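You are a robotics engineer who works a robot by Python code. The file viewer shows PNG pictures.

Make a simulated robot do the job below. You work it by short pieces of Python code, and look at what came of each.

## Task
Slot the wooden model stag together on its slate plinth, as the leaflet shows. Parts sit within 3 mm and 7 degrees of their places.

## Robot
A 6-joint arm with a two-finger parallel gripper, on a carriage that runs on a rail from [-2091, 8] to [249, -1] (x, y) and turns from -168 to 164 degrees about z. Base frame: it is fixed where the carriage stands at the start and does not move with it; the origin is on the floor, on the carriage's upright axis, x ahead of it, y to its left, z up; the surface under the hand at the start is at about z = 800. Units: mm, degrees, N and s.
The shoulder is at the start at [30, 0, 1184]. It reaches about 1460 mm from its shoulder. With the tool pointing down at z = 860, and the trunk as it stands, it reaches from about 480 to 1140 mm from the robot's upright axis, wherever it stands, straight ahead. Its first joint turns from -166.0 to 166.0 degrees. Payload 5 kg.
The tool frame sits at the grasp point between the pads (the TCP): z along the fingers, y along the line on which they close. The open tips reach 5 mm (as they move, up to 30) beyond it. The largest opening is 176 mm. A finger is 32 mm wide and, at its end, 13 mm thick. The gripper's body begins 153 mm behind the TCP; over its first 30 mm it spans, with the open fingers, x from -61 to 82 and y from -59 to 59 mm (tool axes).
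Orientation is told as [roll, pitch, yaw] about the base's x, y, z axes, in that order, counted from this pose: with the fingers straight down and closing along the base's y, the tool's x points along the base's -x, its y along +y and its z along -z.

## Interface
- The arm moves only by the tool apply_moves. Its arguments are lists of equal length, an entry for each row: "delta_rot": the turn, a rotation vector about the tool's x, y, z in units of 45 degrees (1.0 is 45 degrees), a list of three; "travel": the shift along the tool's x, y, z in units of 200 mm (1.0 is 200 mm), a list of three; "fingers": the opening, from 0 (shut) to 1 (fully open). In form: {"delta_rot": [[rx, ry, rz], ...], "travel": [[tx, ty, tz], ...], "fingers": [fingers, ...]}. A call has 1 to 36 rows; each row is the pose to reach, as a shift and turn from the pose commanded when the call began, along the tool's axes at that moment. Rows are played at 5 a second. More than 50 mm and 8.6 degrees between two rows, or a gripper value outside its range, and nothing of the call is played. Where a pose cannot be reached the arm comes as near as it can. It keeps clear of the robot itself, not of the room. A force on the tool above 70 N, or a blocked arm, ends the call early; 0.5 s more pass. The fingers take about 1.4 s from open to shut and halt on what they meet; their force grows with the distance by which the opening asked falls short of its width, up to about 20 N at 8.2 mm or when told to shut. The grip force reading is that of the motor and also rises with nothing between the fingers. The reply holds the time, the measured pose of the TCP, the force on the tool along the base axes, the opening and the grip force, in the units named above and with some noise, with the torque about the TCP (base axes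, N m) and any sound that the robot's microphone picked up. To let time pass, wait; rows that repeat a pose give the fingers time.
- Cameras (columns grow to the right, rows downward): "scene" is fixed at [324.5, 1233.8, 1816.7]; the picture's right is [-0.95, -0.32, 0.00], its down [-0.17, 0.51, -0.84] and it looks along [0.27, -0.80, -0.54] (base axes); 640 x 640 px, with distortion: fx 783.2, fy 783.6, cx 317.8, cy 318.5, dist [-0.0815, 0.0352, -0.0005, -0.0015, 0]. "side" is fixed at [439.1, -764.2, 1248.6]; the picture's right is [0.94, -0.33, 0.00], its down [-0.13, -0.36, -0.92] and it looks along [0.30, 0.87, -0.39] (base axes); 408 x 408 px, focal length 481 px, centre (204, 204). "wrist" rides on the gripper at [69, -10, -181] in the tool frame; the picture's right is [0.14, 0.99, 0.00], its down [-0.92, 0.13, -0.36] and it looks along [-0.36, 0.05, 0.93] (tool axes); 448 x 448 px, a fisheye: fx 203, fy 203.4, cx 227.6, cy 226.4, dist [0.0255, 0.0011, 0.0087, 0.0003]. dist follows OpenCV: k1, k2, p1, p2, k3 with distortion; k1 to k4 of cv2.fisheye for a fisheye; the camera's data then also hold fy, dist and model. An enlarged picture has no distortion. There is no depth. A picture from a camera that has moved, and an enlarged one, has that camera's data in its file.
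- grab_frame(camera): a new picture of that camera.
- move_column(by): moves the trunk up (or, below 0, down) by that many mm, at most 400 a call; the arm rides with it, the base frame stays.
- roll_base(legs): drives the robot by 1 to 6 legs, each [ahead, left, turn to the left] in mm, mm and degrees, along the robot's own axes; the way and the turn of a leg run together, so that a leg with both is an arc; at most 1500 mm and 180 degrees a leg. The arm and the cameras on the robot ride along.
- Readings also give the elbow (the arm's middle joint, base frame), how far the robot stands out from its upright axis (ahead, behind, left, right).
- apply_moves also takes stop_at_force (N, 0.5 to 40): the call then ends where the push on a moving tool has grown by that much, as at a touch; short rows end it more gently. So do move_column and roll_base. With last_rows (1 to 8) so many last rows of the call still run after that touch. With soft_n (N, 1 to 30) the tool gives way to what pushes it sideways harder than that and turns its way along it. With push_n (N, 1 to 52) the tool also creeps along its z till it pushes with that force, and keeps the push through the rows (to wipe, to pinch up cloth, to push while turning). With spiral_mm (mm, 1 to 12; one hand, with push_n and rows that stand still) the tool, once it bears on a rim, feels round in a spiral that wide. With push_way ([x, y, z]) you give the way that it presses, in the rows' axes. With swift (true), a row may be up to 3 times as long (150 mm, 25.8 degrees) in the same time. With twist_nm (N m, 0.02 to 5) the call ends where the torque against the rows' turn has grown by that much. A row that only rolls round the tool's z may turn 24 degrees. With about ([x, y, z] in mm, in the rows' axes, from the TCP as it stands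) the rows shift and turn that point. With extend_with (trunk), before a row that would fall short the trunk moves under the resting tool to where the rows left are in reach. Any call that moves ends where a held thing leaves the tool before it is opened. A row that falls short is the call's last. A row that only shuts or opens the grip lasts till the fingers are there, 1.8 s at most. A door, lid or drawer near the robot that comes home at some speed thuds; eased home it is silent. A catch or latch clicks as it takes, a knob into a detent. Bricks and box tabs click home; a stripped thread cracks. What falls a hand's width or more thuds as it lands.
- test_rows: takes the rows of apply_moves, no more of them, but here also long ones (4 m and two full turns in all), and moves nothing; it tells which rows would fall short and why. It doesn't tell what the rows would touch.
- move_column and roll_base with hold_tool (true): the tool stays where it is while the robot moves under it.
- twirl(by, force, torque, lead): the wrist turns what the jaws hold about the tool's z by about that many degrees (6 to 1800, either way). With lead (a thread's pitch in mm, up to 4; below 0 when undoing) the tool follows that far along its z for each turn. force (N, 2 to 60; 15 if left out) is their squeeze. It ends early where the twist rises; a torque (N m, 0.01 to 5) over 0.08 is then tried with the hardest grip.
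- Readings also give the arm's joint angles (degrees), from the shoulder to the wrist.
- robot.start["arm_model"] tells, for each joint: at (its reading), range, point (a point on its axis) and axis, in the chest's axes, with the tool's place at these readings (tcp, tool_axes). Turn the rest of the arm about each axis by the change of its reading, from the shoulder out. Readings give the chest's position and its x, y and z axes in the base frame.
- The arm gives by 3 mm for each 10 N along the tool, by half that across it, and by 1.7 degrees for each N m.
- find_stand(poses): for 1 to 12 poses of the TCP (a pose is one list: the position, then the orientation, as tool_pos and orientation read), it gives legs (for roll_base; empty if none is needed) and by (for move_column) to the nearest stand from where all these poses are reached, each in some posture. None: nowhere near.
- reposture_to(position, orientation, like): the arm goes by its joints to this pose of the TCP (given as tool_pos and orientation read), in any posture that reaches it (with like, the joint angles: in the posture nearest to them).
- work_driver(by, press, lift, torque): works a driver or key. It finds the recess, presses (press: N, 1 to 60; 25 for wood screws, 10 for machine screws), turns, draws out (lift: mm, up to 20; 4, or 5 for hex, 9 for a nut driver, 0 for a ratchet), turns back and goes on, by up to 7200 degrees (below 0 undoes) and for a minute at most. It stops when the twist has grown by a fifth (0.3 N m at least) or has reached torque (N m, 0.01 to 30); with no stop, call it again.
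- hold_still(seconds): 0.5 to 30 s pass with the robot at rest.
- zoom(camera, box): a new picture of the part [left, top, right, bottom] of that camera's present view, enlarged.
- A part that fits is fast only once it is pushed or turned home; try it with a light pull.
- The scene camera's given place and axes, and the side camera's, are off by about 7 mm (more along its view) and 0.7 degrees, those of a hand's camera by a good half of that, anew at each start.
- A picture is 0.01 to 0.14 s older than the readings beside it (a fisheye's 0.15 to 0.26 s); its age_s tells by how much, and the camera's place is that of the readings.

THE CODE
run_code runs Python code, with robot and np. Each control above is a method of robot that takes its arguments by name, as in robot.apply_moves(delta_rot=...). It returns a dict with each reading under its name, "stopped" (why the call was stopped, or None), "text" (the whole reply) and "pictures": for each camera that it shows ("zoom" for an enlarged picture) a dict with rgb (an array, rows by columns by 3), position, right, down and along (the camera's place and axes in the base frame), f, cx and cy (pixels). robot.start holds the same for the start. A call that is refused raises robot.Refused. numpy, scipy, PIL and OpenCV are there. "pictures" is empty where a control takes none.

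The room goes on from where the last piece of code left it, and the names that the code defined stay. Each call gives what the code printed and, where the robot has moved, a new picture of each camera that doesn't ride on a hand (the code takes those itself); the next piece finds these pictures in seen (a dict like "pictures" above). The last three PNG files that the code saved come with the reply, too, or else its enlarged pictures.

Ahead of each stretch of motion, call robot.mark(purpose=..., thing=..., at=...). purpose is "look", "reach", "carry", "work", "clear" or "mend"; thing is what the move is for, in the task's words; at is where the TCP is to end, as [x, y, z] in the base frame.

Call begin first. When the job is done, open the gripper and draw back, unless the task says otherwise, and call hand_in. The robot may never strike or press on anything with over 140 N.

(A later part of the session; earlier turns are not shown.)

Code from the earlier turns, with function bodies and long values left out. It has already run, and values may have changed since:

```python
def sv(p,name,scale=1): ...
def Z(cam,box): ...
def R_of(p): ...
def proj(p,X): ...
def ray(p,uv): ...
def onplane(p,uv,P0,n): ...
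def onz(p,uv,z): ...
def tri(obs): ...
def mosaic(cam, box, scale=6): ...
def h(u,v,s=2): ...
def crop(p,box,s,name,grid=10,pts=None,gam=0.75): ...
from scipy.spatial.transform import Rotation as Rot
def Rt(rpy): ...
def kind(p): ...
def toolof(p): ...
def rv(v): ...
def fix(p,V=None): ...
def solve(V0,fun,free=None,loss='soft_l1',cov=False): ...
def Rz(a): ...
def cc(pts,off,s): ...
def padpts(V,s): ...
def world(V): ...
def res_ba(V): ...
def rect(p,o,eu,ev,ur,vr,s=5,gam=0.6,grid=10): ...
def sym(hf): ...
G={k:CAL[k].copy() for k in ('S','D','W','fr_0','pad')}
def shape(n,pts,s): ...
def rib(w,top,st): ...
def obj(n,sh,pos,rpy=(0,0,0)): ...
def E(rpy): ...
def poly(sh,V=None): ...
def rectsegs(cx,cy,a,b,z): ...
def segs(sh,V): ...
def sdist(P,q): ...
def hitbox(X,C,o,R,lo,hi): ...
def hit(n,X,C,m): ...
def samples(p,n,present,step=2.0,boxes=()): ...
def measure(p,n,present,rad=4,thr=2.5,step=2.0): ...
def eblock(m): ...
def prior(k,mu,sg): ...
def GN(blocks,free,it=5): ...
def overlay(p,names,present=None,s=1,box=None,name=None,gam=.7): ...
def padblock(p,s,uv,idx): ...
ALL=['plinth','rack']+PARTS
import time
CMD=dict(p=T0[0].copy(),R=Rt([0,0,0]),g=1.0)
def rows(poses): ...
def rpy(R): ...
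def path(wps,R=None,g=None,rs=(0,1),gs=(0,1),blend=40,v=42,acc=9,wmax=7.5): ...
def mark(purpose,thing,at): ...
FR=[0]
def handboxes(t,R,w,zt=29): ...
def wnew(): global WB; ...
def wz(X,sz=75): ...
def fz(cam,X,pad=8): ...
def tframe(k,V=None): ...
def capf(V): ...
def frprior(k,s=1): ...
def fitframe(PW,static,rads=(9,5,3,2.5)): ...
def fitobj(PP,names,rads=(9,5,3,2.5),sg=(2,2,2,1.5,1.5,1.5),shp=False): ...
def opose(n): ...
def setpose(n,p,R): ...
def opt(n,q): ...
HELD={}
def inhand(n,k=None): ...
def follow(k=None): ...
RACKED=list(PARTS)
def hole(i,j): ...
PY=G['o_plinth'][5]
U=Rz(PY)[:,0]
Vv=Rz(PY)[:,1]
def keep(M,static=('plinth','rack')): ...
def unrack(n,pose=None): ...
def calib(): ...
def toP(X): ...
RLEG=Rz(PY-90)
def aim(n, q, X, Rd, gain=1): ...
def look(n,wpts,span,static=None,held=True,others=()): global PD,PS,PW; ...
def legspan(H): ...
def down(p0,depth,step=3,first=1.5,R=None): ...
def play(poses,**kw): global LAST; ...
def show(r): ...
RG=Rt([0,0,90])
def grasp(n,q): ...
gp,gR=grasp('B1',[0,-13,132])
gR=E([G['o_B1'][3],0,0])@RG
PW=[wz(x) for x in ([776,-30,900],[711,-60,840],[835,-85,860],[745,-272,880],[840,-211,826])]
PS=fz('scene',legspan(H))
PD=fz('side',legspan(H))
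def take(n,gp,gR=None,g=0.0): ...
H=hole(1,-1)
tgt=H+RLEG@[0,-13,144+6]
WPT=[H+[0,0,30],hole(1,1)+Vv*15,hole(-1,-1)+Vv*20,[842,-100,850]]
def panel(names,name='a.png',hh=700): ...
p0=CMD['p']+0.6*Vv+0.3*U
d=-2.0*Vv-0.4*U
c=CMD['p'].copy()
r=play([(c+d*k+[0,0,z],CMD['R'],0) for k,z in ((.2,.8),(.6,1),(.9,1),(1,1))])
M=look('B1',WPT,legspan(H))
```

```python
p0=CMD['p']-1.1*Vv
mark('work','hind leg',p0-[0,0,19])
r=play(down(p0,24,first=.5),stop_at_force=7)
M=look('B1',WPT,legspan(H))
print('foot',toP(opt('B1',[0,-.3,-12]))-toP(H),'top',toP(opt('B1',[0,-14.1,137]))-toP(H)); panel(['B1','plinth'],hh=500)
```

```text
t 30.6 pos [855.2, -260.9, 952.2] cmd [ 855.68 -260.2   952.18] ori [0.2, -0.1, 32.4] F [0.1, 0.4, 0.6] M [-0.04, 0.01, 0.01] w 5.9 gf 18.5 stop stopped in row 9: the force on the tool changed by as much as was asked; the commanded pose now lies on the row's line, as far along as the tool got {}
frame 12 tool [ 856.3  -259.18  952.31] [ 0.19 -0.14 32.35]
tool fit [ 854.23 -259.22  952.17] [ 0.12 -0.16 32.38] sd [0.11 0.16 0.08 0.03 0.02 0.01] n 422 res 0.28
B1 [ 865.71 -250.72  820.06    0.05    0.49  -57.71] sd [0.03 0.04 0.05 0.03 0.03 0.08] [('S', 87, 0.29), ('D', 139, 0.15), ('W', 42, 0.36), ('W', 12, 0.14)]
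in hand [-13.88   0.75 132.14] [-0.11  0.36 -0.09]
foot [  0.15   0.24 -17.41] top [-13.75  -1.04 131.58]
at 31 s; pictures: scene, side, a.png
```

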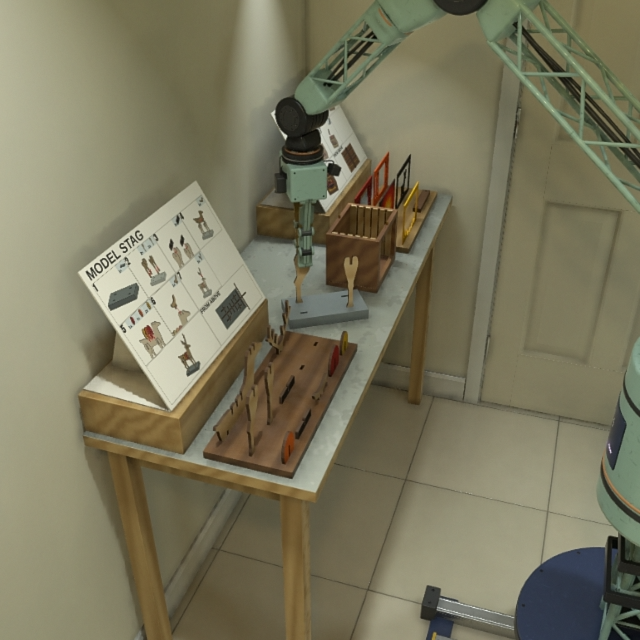

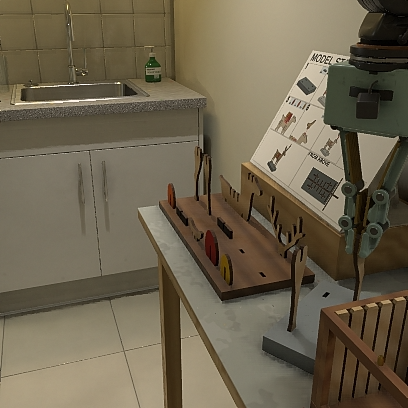

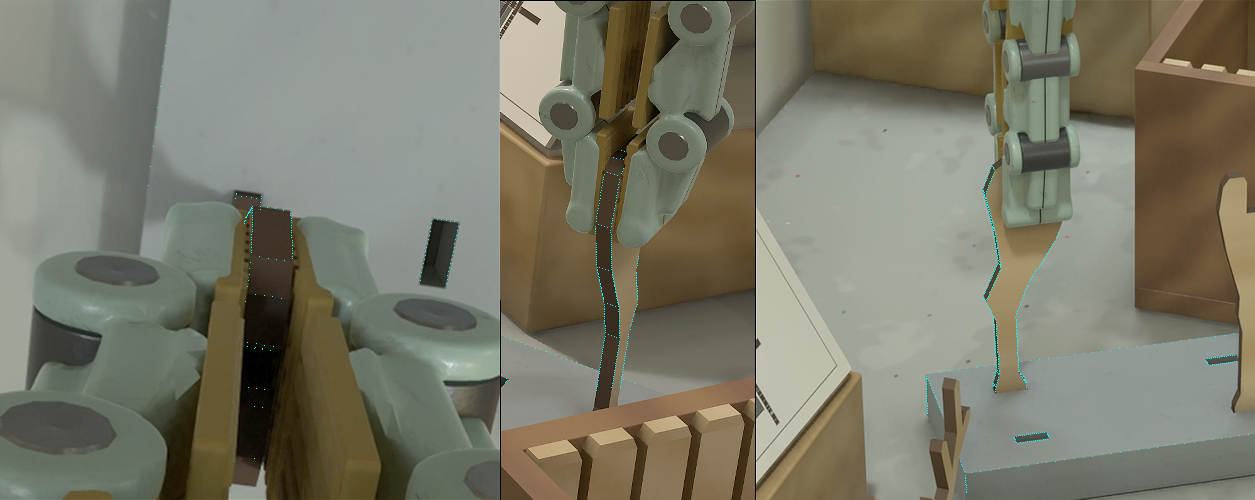

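```python
def release(g=.15): return play([(CMD['p'],CMD['R'],g)])
def rackpts(y): return [[776,y-15,860],[711,y-40,840],[842,y-50,860],[711,y-130,830],[800,y-150,830]]
mark('clear','hind leg',np.r_[CMD['p'][:2],1000]); release()
gp=opt('F2',[0,0,-6])+[0,0,138]; pre=gp+[0,0,47]
mark('reach','front leg',gp)
play(path([CMD['p']+[0,0,80],gp+[0,0,80],pre],RG,rs=(.12,.85),blend=[35,28]))
wnew(); PW=[wz(x) for x in rackpts(169)]
M=fitframe(PW,['plinth','rack']+RACKED); print(pre)
PS=fz('scene',legspan(H)); PD=fz('side',legspan(H)); G['o_B1'][3]=1.2; M+=fitobj([PS,PD],['B1'],rads=(12,8,5,3,2.5)); keep(M)
print('top',toP(opt('B1',[0,-14.1,137]))-toP(H)); panel(['F2','B1','plinth'],hh=600)
```

```text
t 31.4 pos [855.2, -260.9, 952.2] cmd [ 855.68 -260.2   952.18] ori [0.2, -0.1, 32.4] F [-0.2, -0.6, -0.1] M [0.03, 0.01, -0.01] w 26.0 gf 0.2 stop  {'mean force': [0.19, -0.13, 0.16]}
t 35.5 pos [777.1, 169.4, 996.8] cmd [776.65 168.82 996.22] ori [0.1, 0.1, 90.1] F [-0.5, 0.3, 0.3] M [-0.04, -0.06, -0.01] w 26.0 gf 0.0 stop  {}
frame 13 tool [776.11 169.91 997.01] [ 0.03  0.08 90.17]
tool fit [776.52 167.15 995.8 ] [ 0.05  0.02 89.62] sd [0.04 0.06 0.03 0.01 0.01 0.  ] n 1315 res 0.28
[776.65 168.82 996.22]
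B1 [ 865.47 -250.8   820.09    1.07    0.05  -57.69] sd [0.03 0.04 0.03 0.03 0.02 0.04] [('S', 153, 0.36), ('D', 206, 0.14)]
top [-16.43   0.06 131.33]
at 35 s; pictures: scene, side, a.png
```

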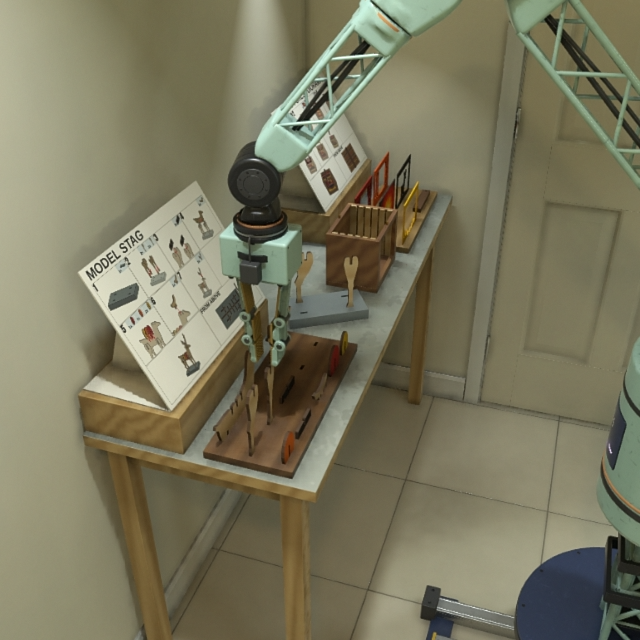

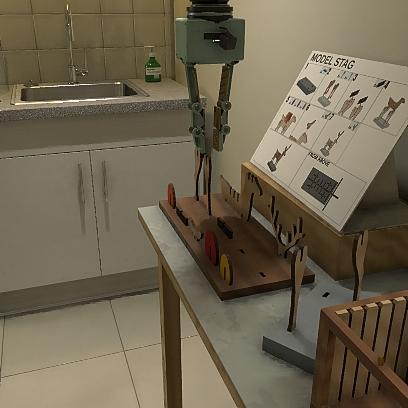

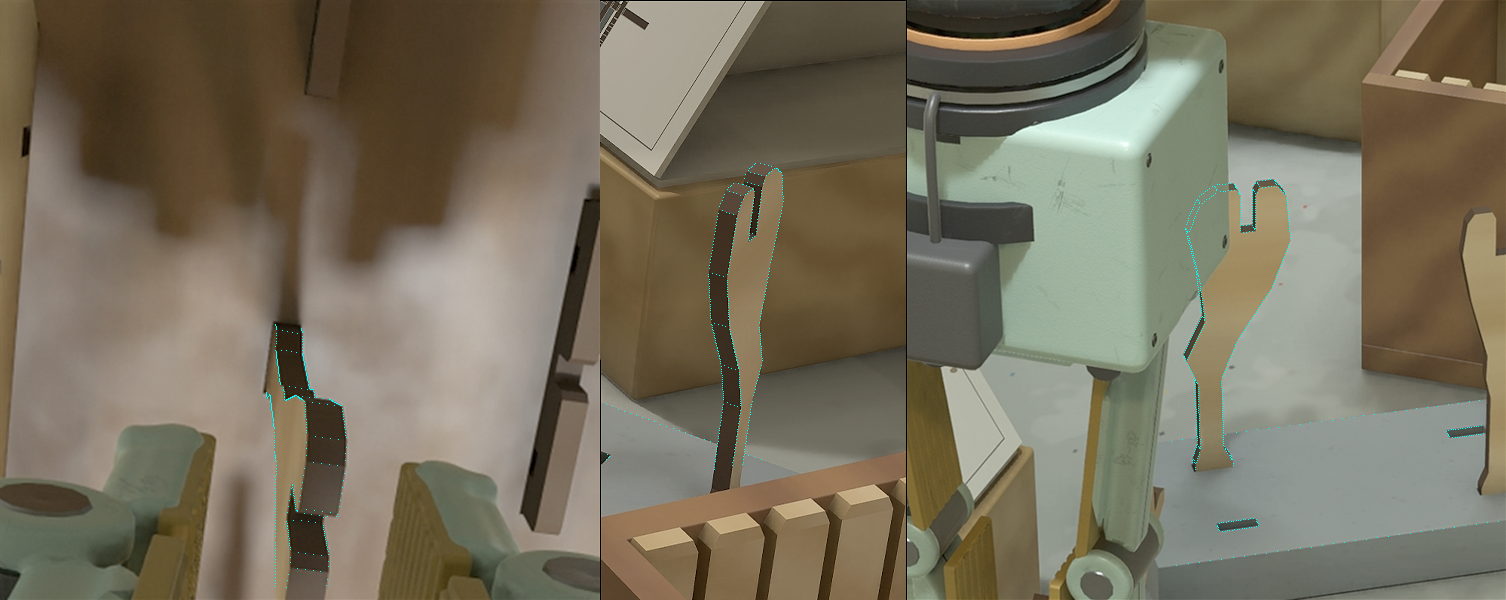

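```python
_wnew=wnew
def wnew(): time.sleep(1.2); return _wnew()
r=take('F2',gp-[0,1.0,0])
assert 4<r['gripper_width']<7
H=hole(-1,-1); tgt=H+[0,0,144.5+4]
def pl(u,v,z): return np.r_[opt('plinth',[u,v,0])[:2],z]
mark('carry','front leg',tgt-[0,0,21])
ps=path([CMD['p']+[0,0,58],[780,-130,1006],pl(-28,-18,1004),np.r_[tgt[:2],1000],tgt],RLEG@RG,rs=(.3,.85),blend=[32,70,25,16],acc=7)
play(ps)
WPT=[H+[0,0,30],hole(-1,1)+Vv*15-U*15,hole(1,1)+Vv*30,[711,-104,830]]
M=look('F2',WPT,legspan(H))
print('foot',toP(opt('F2',[0,0,-12]))-toP(H)); panel(['F2','F1','plinth'])
```

```text
t 37.5 pos [777.5, 168.8, 949.5] cmd [776.74 168.99 949.5 ] ori [0.1, 0.1, 90.1] F [-0.1, -0.8, -0.5] M [0.01, -0.03, 0.01] w 6.2 gf 19.0 stop  {}
t 42.0 pos [772.5, -309.2, 973.4] cmd [ 771.24 -310.7   973.95] ori [-0.1, 0.1, 32.2] F [0.2, -0.2, 0.3] M [-0.02, -0.04, 0.02] w 6.2 gf 19.0 stop  {}
frame 14 tool [ 772.18 -308.97  972.67] [-0.1   0.18 32.29]
tool fit [ 771.93 -308.73  973.38] [-0.14  0.08 32.26] sd [0.24 0.19 0.17 0.03 0.04 0.01] n 295 res 0.29
F2 [ 773.26 -308.6   841.22   -0.1    -0.37  -57.59] sd [0.02 0.03 0.06 0.02 0.02 0.12] [('S', 97, 0.3), ('D', 66, 0.3), ('W', 79, 0.34), ('W', 16, 0.53), ('W', 2, 0.56)]
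in hand [ -1.4   -0.27 132.15] [-0.01 -0.23  0.15]
foot [2.82 0.61 3.77]
at 42 s; pictures: scene, side, a.png
```

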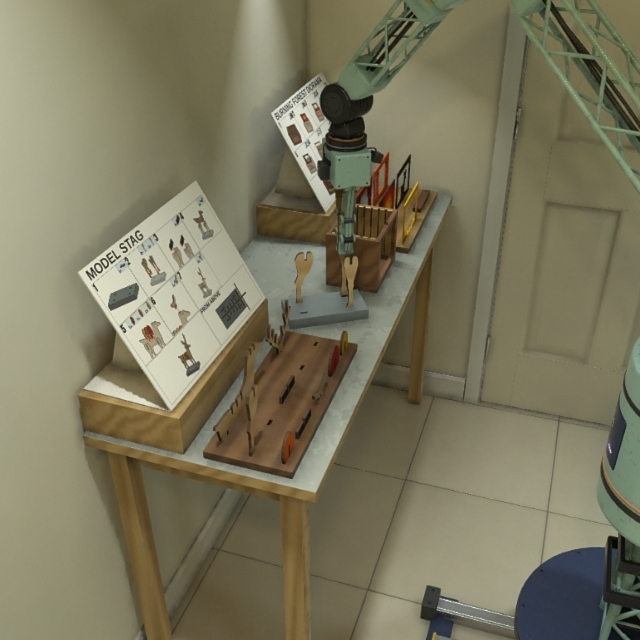

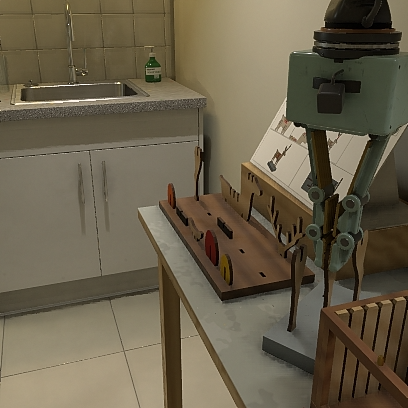

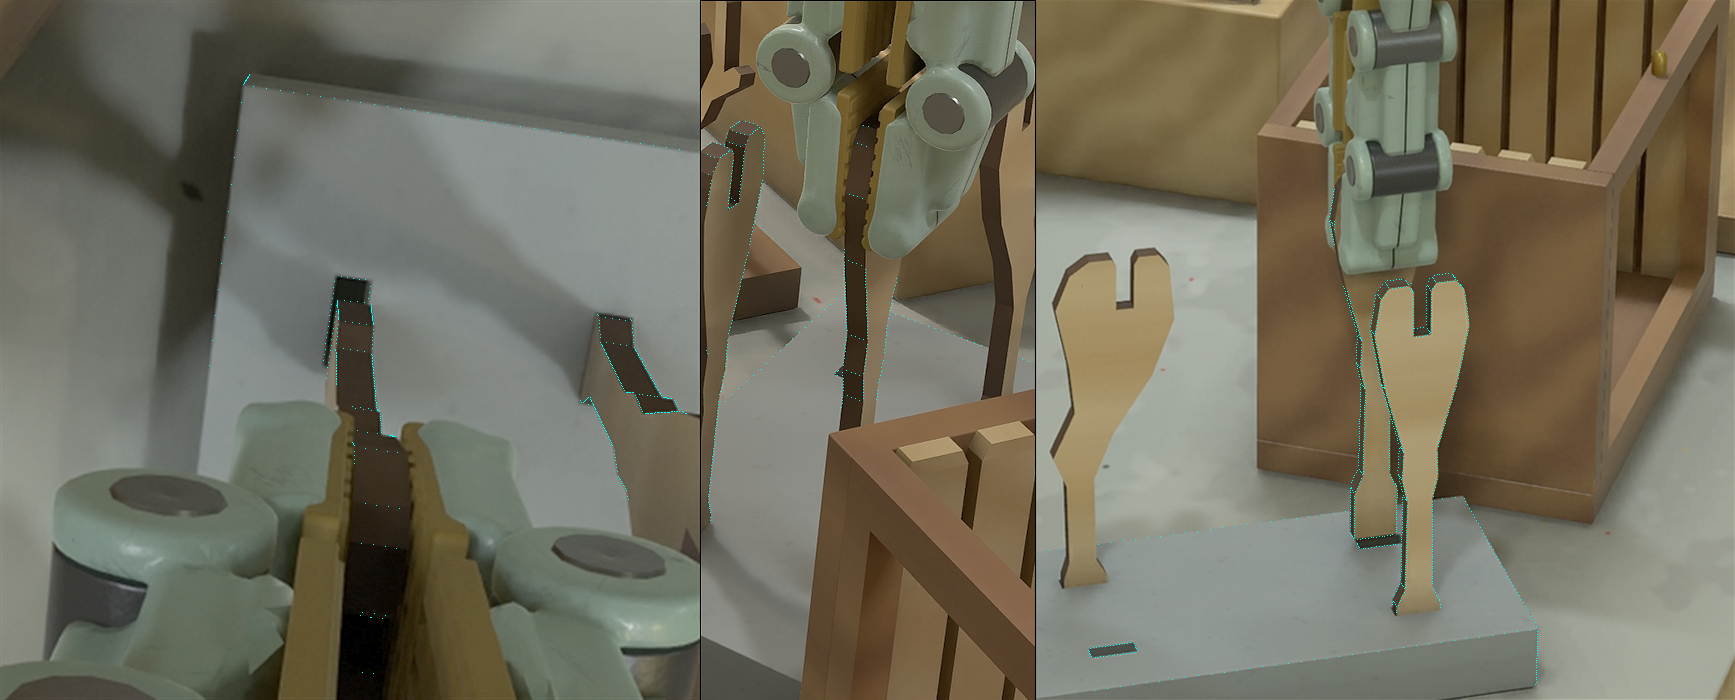

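```python
def nudge(d,R=None,n=3):
    c=CMD['p'].copy(); R0_=CMD['R']; w=np.zeros(3) if R is None else Rot.from_matrix(R0_.T@R).as_rotvec(degrees=True)
    return play([(c+np.array(d)*k,R0_@rv(w*k),CMD['g']) for k in np.sin(np.linspace(0,np.pi/2,n+1))[1:]])
def legerr(n): 
    e=opt(n,[0,-.3 if n[0]=='B' else 0,-12])-H; print('foot',e@Rz(PY),'top',toP(opt(n,[0,-14.1 if n[0]=='B' else 0,137]))-toP(H)); return e
keep(M)
e=legerr('F2'); nudge(np.r_[-e[:2]*.9,1.8-e[2]])
M=look('F2',WPT,legspan(H)); e=legerr('F2')
if np.abs(e@Rz(PY))[:2].max()<1.0:
    p0=CMD['p']-np.r_[e[:2],0]*.7
    mark('work','front leg',p0-[0,0,19])
    r=play(down(p0,24,first=.7),stop_at_force=7)
    M=look('F2',WPT,legspan(H)); e=legerr('F2')
panel(['F2','F1','plinth'],hh=500)
```

```text
foot [2.82 0.61 3.77] top [  3.09   1.57 152.77]
t 42.8 pos [769.8, -310.9, 971.4] cmd [ 769.39 -312.52  971.98] ori [-0.2, 0.1, 32.2] F [-0.9, 0.1, 0.4] M [0.0, 0.0, 0.01] w 6.2 gf 18.8 stop  {}
frame 15 tool [ 769.61 -309.6   970.78] [-0.06  0.   32.24]
tool fit [ 769.73 -310.93  971.47] [-0.02 -0.01 32.23] sd [0.24 0.18 0.16 0.03 0.04 0.01] n 300 res 0.39
F2 [ 770.5  -311.03  839.2    -0.53   -0.55  -56.54] sd [0.03 0.04 0.07 0.03 0.02 0.11] [('S', 75, 0.74), ('D', 69, 4.25), ('W', 99, 1.14), ('W', 61, 1.35), ('W', 10, 1.2)]
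in hand [ -0.57  -0.44 132.27] [-0.55 -0.53  1.22]
foot [-0.91 -0.    1.74] top [  0.48   1.45 150.73]
t 45.2 pos [770.4, -311.9, 952.5] cmd [ 769.93 -312.18  952.52] ori [-0.2, 0.1, 32.2] F [1.1, -0.1, 0.2] M [0.02, -0.02, 0.06] w 6.2 gf 18.9 stop stopped in row 9: the force on the tool changed by as much as was asked; the commanded pose now lies on the row's line, as far along as the tool got {}
frame 16 tool [ 769.74 -311.16  952.71] [-0.08  0.15 32.27]
tool fit [ 769.31 -311.31  952.34] [-0.18  0.12 32.25] sd [0.22 0.19 0.17 0.04 0.04 0.01] n 262 res 0.32
F2 [ 771.06 -310.54  820.16    0.24   -0.13  -57.55] sd [0.03 0.04 0.07 0.03 0.02 0.1 ] [('S', 62, 0.21), ('D', 53, 0.87), ('W', 88, 0.3), ('W', 17, 0.88), ('W', 6, 0.17)]
in hand [ -2.17   0.13 132.18] [0.37 0.05 0.21]
foot [ -0.02   0.2  -17.3 ] top [ -0.63   0.51 131.7 ]
at 45 s; pictures: scene, side, a.png
```

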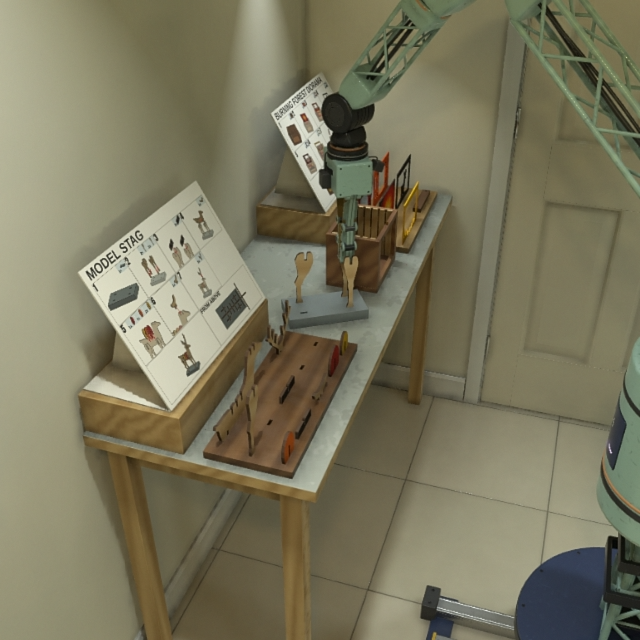

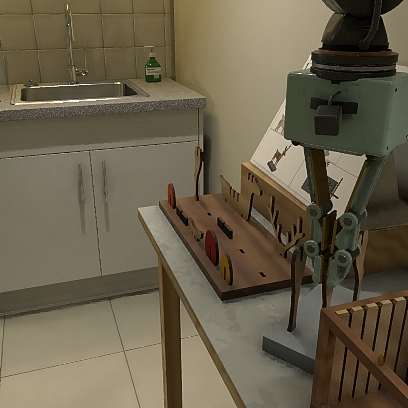

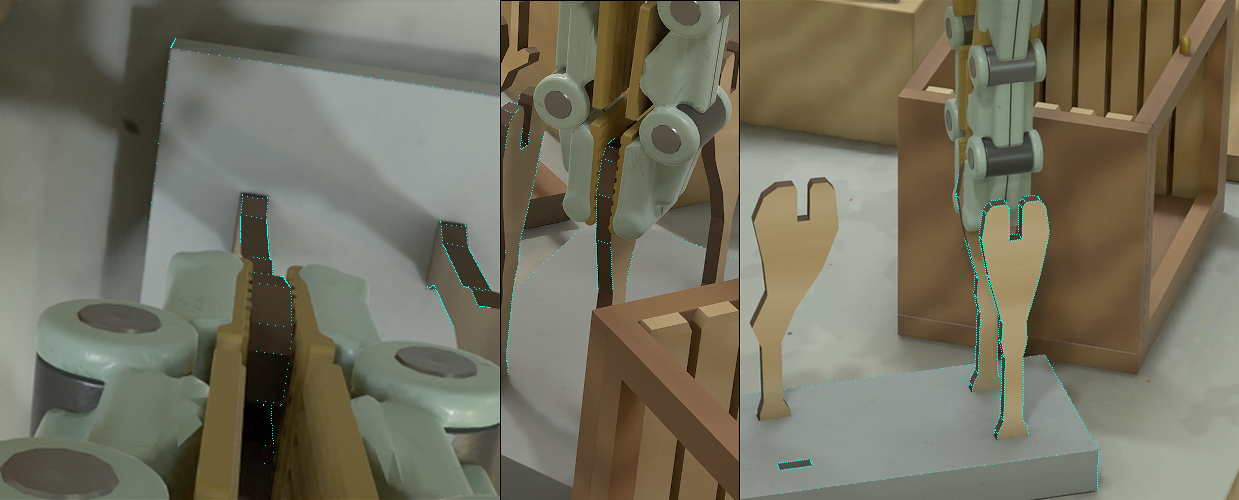

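```python
mark('clear','front leg',np.r_[CMD['p'][:2],1000])
Q=rv(U*1.3); piv=H-[0,0,9]; pn=piv+Q@(CMD['p']-piv); print((pn-CMD['p'])@Rz(PY))
Rn=Q@CMD['R']
play([((pn+CMD['p'])/2,rv(U*.65)@CMD['R'],0),(pn,Rn,0),(pn,Rn,.15)])
gp,gR=grasp('B2',[0,-13,132]); gR=E([G['o_B2'][3],0,0])@RG; pre=gp-gR[:,2]*47
mark('reach','hind leg',gp)
play(path([CMD['p']+[0,0,80],gp-gR[:,2]*80,pre],gR,rs=(.12,.85),blend=[35,28]))
wnew(); PW=[wz(x) for x in rackpts(250)]
M=fitframe(PW,['plinth','rack']+RACKED); print(pre)
SPAN=[pl(u,v,z) for u in(-85,85) for v in(-40,40) for z in(820,985)]
PS=fz('scene',SPAN); PD=fz('side',SPAN); G['o_F2'][4]=1.3; M+=fitobj([PS,PD],['F2','F1','B1'],rads=(8,5,3,2.5)); keep(M)
def tops():
    for n in ('F1','F2','B2','B1'): print(n,'slot',toP(opt(n,[0,-14.1 if n[0]=='B' else 0,135])))
tops(); panel(['F2','F1','B1','B2','plinth'],hh=700)
```

```text
[-0.   -3.09 -0.05]
t 46.1 pos [771.8, -314.7, 952.6] cmd [ 771.58 -314.79  952.47] ori [1.4, -0.2, 32.3] F [1.5, -0.7, -0.2] M [0.07, -0.02, -0.02] w 25.8 gf 0.1 stop  {}
t 50.8 pos [776.8, 239.7, 996.7] cmd [777.01 238.41 995.49] ori [-0.3, -2.4, 90.0] F [-0.1, 0.6, 0.0] M [0.04, -0.07, 0.02] w 25.8 gf 0.0 stop  {}
frame 17 tool [777.49 239.17 994.78] [-0.32 -2.61 90.01]
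tool fit [778.02 237.   994.87] [-0.12 -2.45 89.96] sd [0.04 0.08 0.03 0.01 0.01 0.  ] n 1208 res 0.33
[777.01 238.41 995.49]
F2 [ 771.31 -310.63  820.17   -0.06    0.01  -57.69] sd [0.03 0.08 0.03 0.03 0.04 0.05] [('S', 136, 0.21), ('D', 132, 0.15)]
F1 [ 745.49 -270.61  820.22   -0.05    1.36  -57.64] sd [0.02 0.04 0.03 0.02 0.02 0.06] [('S', 166, 0.19), ('D', 225, 0.16)]
B1 [ 865.43 -250.89  820.05    1.07    0.04  -57.73] sd [0.03 0.04 0.03 0.02 0.02 0.04] [('S', 177, 0.29), ('D', 206, 0.1)]
F1 slot [-55.9   20.54 129.73]
F2 slot [-55.46 -23.89 129.72]
B2 slot [243.45 437.76 126.04]
B1 slot [ 39.23 -23.82 129.3 ]
at 51 s; pictures: scene, side, a.png
```

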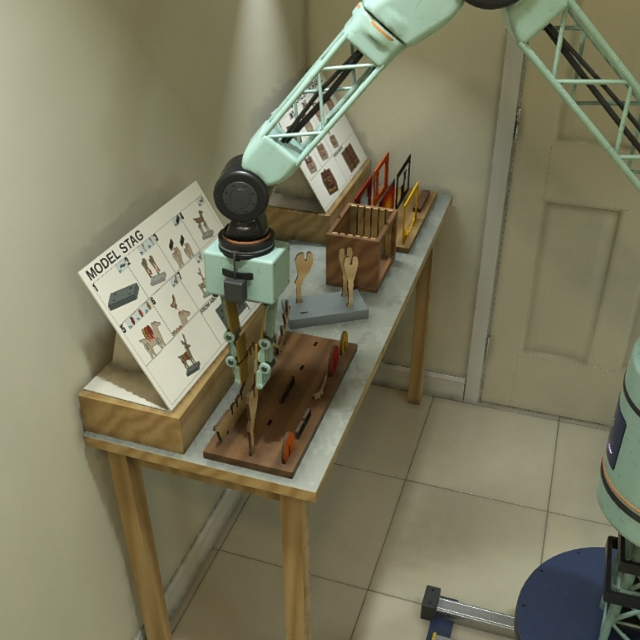

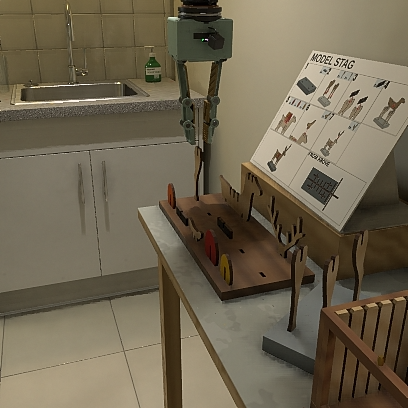

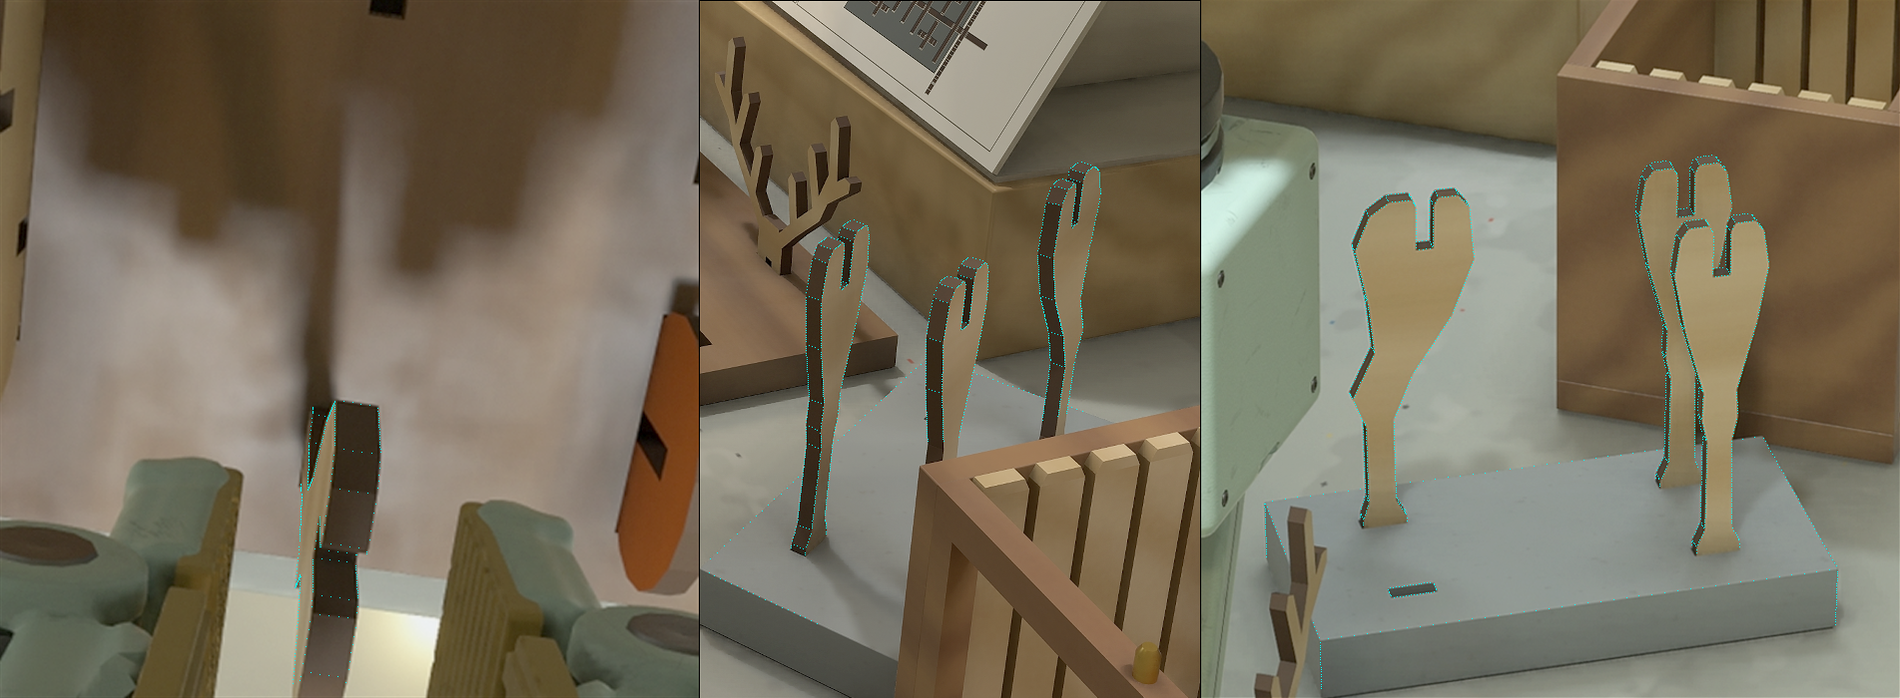

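```python
def look(n,wpts,span,static=None,held=True,others=(),rads=(5,3,2.5)):
    global PW,PS,PD
    wnew(); PW=[wz(x) for x in wpts]
    PS=fz('scene',span); PD=fz('side',span)
    M=fitframe(PW,static or ['plinth','rack']+RACKED)
    if held: follow()
    M+=fitobj([PS,PD]+PW,[n]+list(others),rads=rads)
    if held: inhand(n)
    return M
r=take('B2',gp-[0,.5,0])
assert 4<r['gripper_width']<7
H=hole(1,1); tgt=H+RLEG@[0,-13,144.5+4]
mark('carry','hind leg',tgt-[0,0,21])
play(path([CMD['p']-gR[:,2]*57,[785,-150,1005],np.r_[tgt[:2],1001],tgt],RLEG@RG,rs=(.3,.88),blend=[32,50,18],acc=7))
WPT=[H+[0,0,30],hole(-1,1)+Vv*15-U*15,hole(-1,-1)-U*10,[800,-120,830],[711,-104,830]]
M=look('B2',WPT,legspan(H),rads=(8,5,3,2.5)); e=legerr('B2'); panel(['B2','plinth'])
```

```text
t 52.8 pos [776.6, 242.6, 949.3] cmd [776.3  241.11 948.97] ori [-0.2, -2.4, 90.0] F [0.1, -0.1, -0.4] M [-0.01, 0.01, 0.04] w 5.9 gf 19.1 stop  {}
t 57.2 pos [830.0, -218.2, 973.5] cmd [ 828.88 -217.69  973.97] ori [-0.1, 0.0, 32.5] F [0.3, -0.6, -0.3] M [-0.01, 0.02, 0.0] w 5.9 gf 18.9 stop  {}
frame 18 tool [ 828.37 -218.14  973.89] [ 0.07  0.02 32.6 ]
tool fit [ 828.51 -218.2   975.2 ] [ 0.01  0.1  32.56] sd [0.19 0.23 0.11 0.04 0.03 0.01] n 380 res 0.28
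B2 [ 840.52 -210.89  841.38    0.45   -0.23  -57.45] sd [0.03 0.05 0.05 0.03 0.04 0.1 ] [('S', 142, 0.33), ('D', 76, 0.2), ('W', 28, 0.82)]
in hand [-14.28  -0.32 133.79] [ 0.55 -0.24 -0.01]
foot [ 0.27 -0.54  3.91] top [-14.68  -0.   152.8 ]
at 57 s; pictures: scene, side, a.png
```

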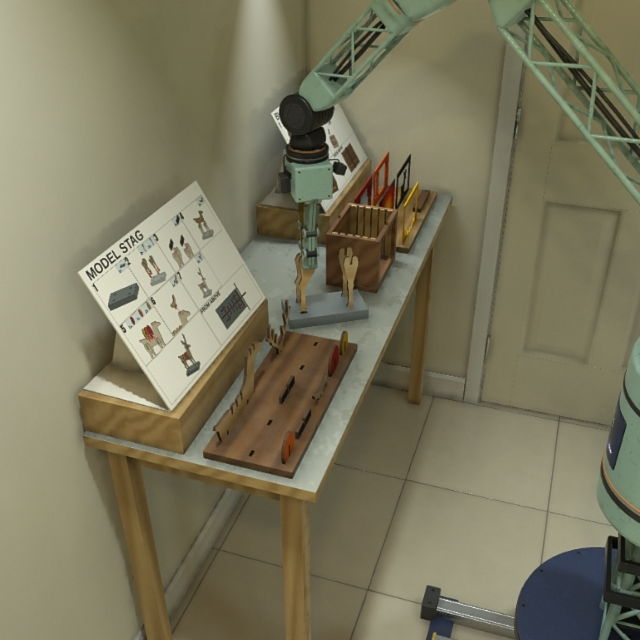

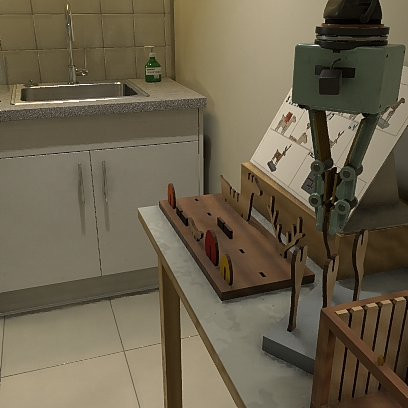

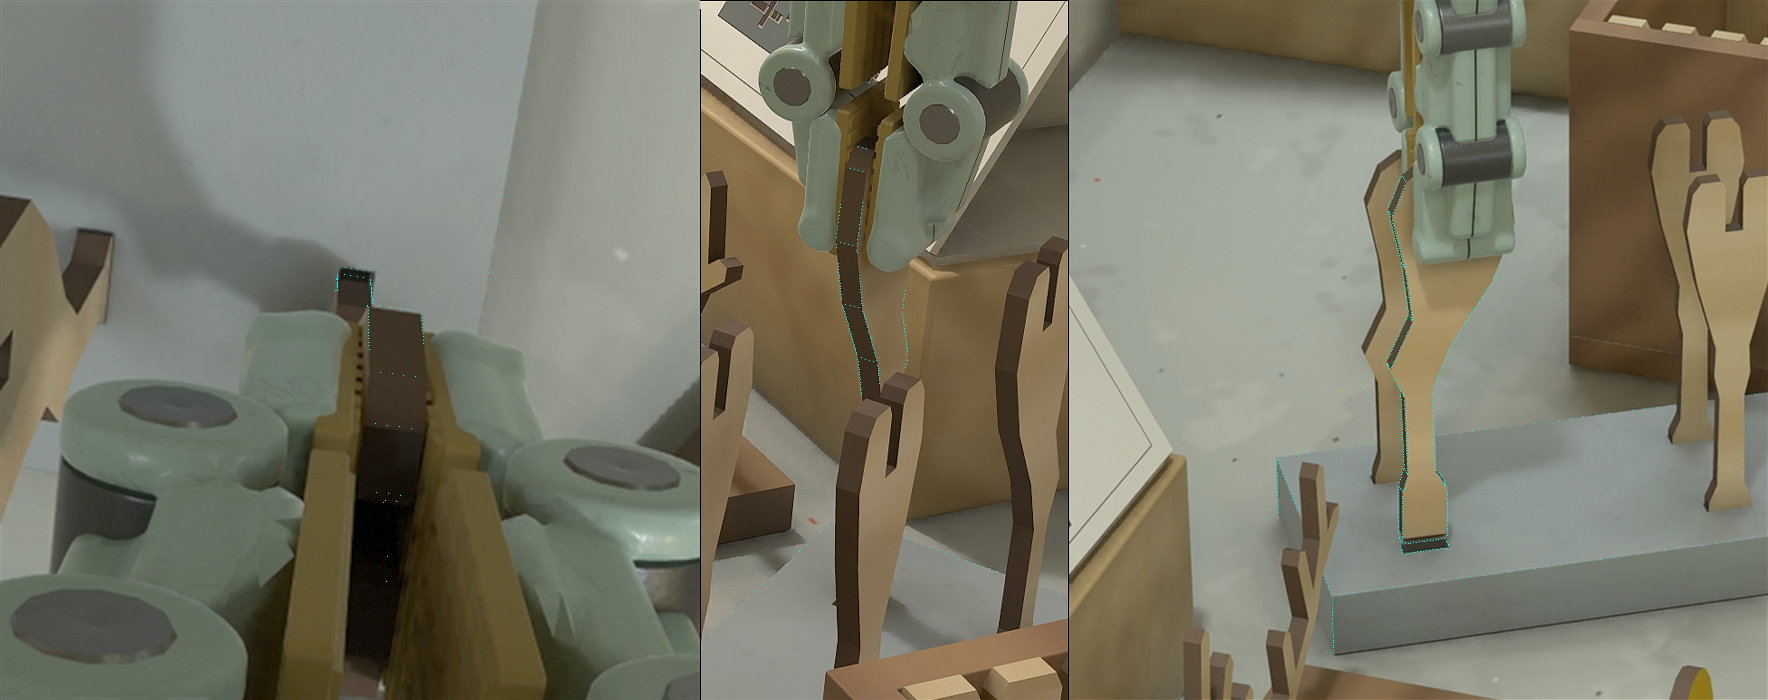

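```python
keep(M)
mark('work','hind leg',CMD['p']-[0,0,21])
nudge([0,0,1.5-e[2]],n=2)
M=look('B2',WPT,legspan(H)); e=legerr('B2')
if np.abs(e@Rz(PY))[:2].max()<1.0:
    p0=CMD['p']-np.r_[e[:2],0]*.6
    r=play(down(p0,24,first=.7),stop_at_force=7)
    M=look('B2',WPT,legspan(H)); e=legerr('B2')
panel(['B2','plinth'],hh=500)
```

```text
t 57.9 pos [828.9, -218.6, 971.6] cmd [ 828.88 -217.69  971.56] ori [-0.1, 0.0, 32.5] F [0.4, 0.0, 0.5] M [0.01, 0.03, -0.03] w 5.9 gf 19.0 stop  {}
frame 19 tool [ 829.48 -218.11  971.84] [ 0.03  0.14 32.53]
tool fit [ 828.51 -218.1   972.36] [-0.02  0.12 32.57] sd [0.19 0.23 0.11 0.04 0.03 0.01] n 375 res 0.27
B2 [ 840.52 -210.88  839.07    0.44   -0.26  -57.46] sd [0.03 0.05 0.06 0.03 0.04 0.1 ] [('S', 141, 0.33), ('D', 88, 0.17), ('W', 42, 0.37)]
in hand [-14.28  -0.34 133.26] [ 0.56 -0.24 -0.02]
foot [ 0.27 -0.54  1.6 ] top [-14.65   0.06 150.49]
t 60.4 pos [830.2, -217.1, 953.3] cmd [ 828.57 -217.5   953.27] ori [-0.1, 0.0, 32.5] F [-0.8, 0.5, -0.4] M [-0.03, -0.01, -0.01] w 5.9 gf 19.3 stop stopped in row 9: the force on the tool changed by as much as was asked; the commanded pose now lies on the row's line, as far along as the tool got {}
frame 20 tool [ 829.13 -217.88  951.32] [ 0.03  0.07 32.57]
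tool fit [ 828.02 -217.41  952.32] [-0.09  0.14 32.56] sd [0.18 0.22 0.1  0.04 0.03 0.01] n 354 res 0.28
B2 [ 839.94 -210.89  819.86    0.24   -0.49  -57.39] sd [0.04 0.12 0.07 0.03 0.06 0.15] [('S', 111, 0.24), ('D', 60, 0.17), ('W', 40, 0.47)]
in hand [-13.87  -0.71 132.42] [ 0.38 -0.4   0.05]
foot [ -0.27  -0.29 -17.61] top [-14.67   0.91 131.33]
at 60 s; pictures: scene, side, a.png
```

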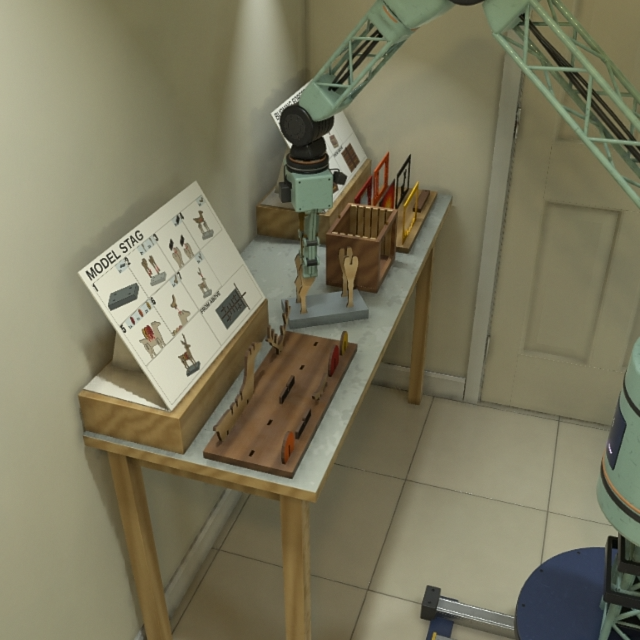

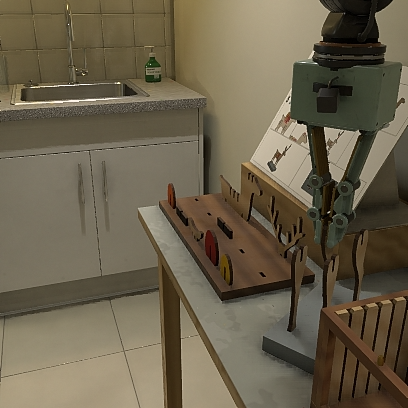

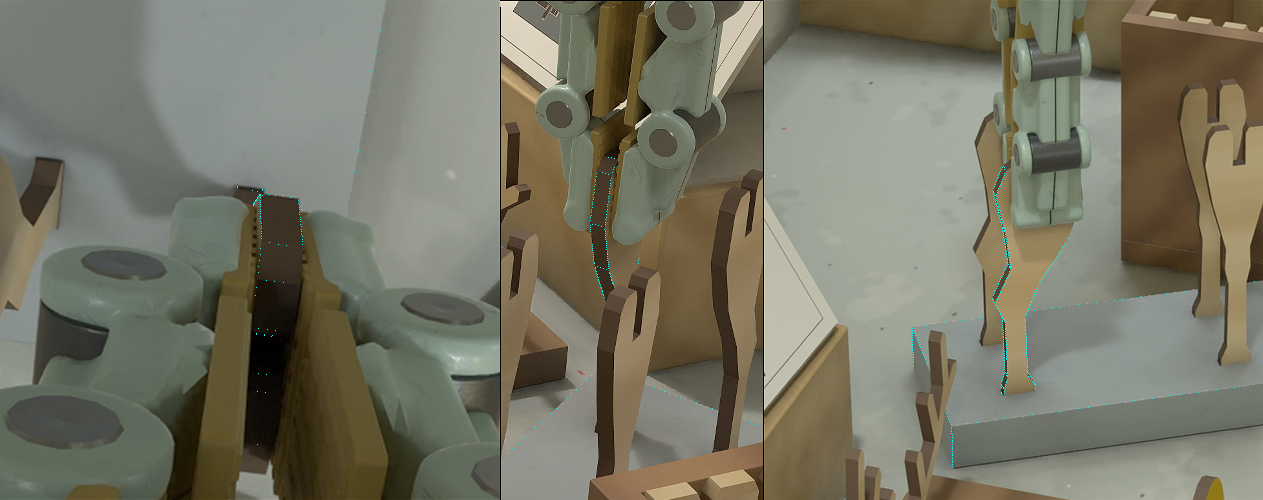

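```python
mark('clear','hind leg',np.r_[CMD['p'][:2],1000]); release()
gp=opt('C1',[0,0,0])+[0,0,33]; pre=gp+[0,0,28]
mark('reach','cross piece',gp)
play(path([CMD['p']+[0,0,80],[780,-40,1010],gp+[0,0,90],pre],RG,rs=(.15,.8),blend=[35,70,45]))
wnew(); PW=[wz(x) for x in rackpts(73)]
M=fitframe(PW,['plinth','rack']+RACKED); print(pre)
PS=fz('scene',SPAN); PD=fz('side',SPAN); G['o_B2'][3:5]=[1.05,0]; M+=fitobj([PS,PD],['F2','F1','B1','B2'],rads=(8,5,3,2.5)); keep(M)
tops(); panel(['F2','F1','B1','B2','plinth','C1'],hh=700)
```

```text
t 61.1 pos [830.1, -217.1, 953.3] cmd [ 828.57 -217.5   953.27] ori [-0.1, 0.0, 32.5] F [0.5, -0.4, -0.3] M [0.0, -0.01, 0.02] w 26.1 gf 0.1 stop  {'mean force': [-0.05, -0.01, 0.25]}
t 64.9 pos [777.4, 73.8, 877.2] cmd [776.89  72.77 878.51] ori [0.3, 0.1, 89.7] F [-0.5, -0.2, -0.3] M [0.0, 0.03, 0.02] w 26.1 gf 0.0 stop  {}
frame 21 tool [776.96  73.51 876.65] [ 0.18  0.07 89.81]
tool fit [776.58  72.81 878.48] [ 0.24  0.12 89.81] sd [0.06 0.04 0.02 0.01 0.02 0.  ] n 697 res 0.41
[776.89  72.77 878.51]
F2 [ 771.3  -310.63  820.17   -0.07    0.01  -57.7 ] sd [0.03 0.08 0.03 0.03 0.04 0.05] [('S', 136, 0.17), ('D', 132, 0.14)]
F1 [ 745.49 -270.61  820.21   -0.05    1.36  -57.66] sd [0.02 0.04 0.03 0.02 0.02 0.06] [('S', 166, 0.19), ('D', 223, 0.15)]
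B1 [ 865.45 -250.86  820.15    1.18    0.06  -57.72] sd [0.1  0.13 0.04 0.07 0.03 0.05] [('S', 54, 0.99), ('D', 206, 0.1)]
B2 [ 839.02 -212.17  821.02    0.76    0.12  -57.43] sd [0.11 0.19 0.06 0.09 0.06 0.06] [('S', 40, 1.06), ('D', 127, 0.17)]
F1 slot [-55.9   20.55 129.73]
F2 slot [-55.45 -23.89 129.71]
B2 slot [ 38.39  22.75 130.36]
B1 slot [ 39.02 -23.87 129.36]
at 65 s; pictures: scene, side, a.png
```

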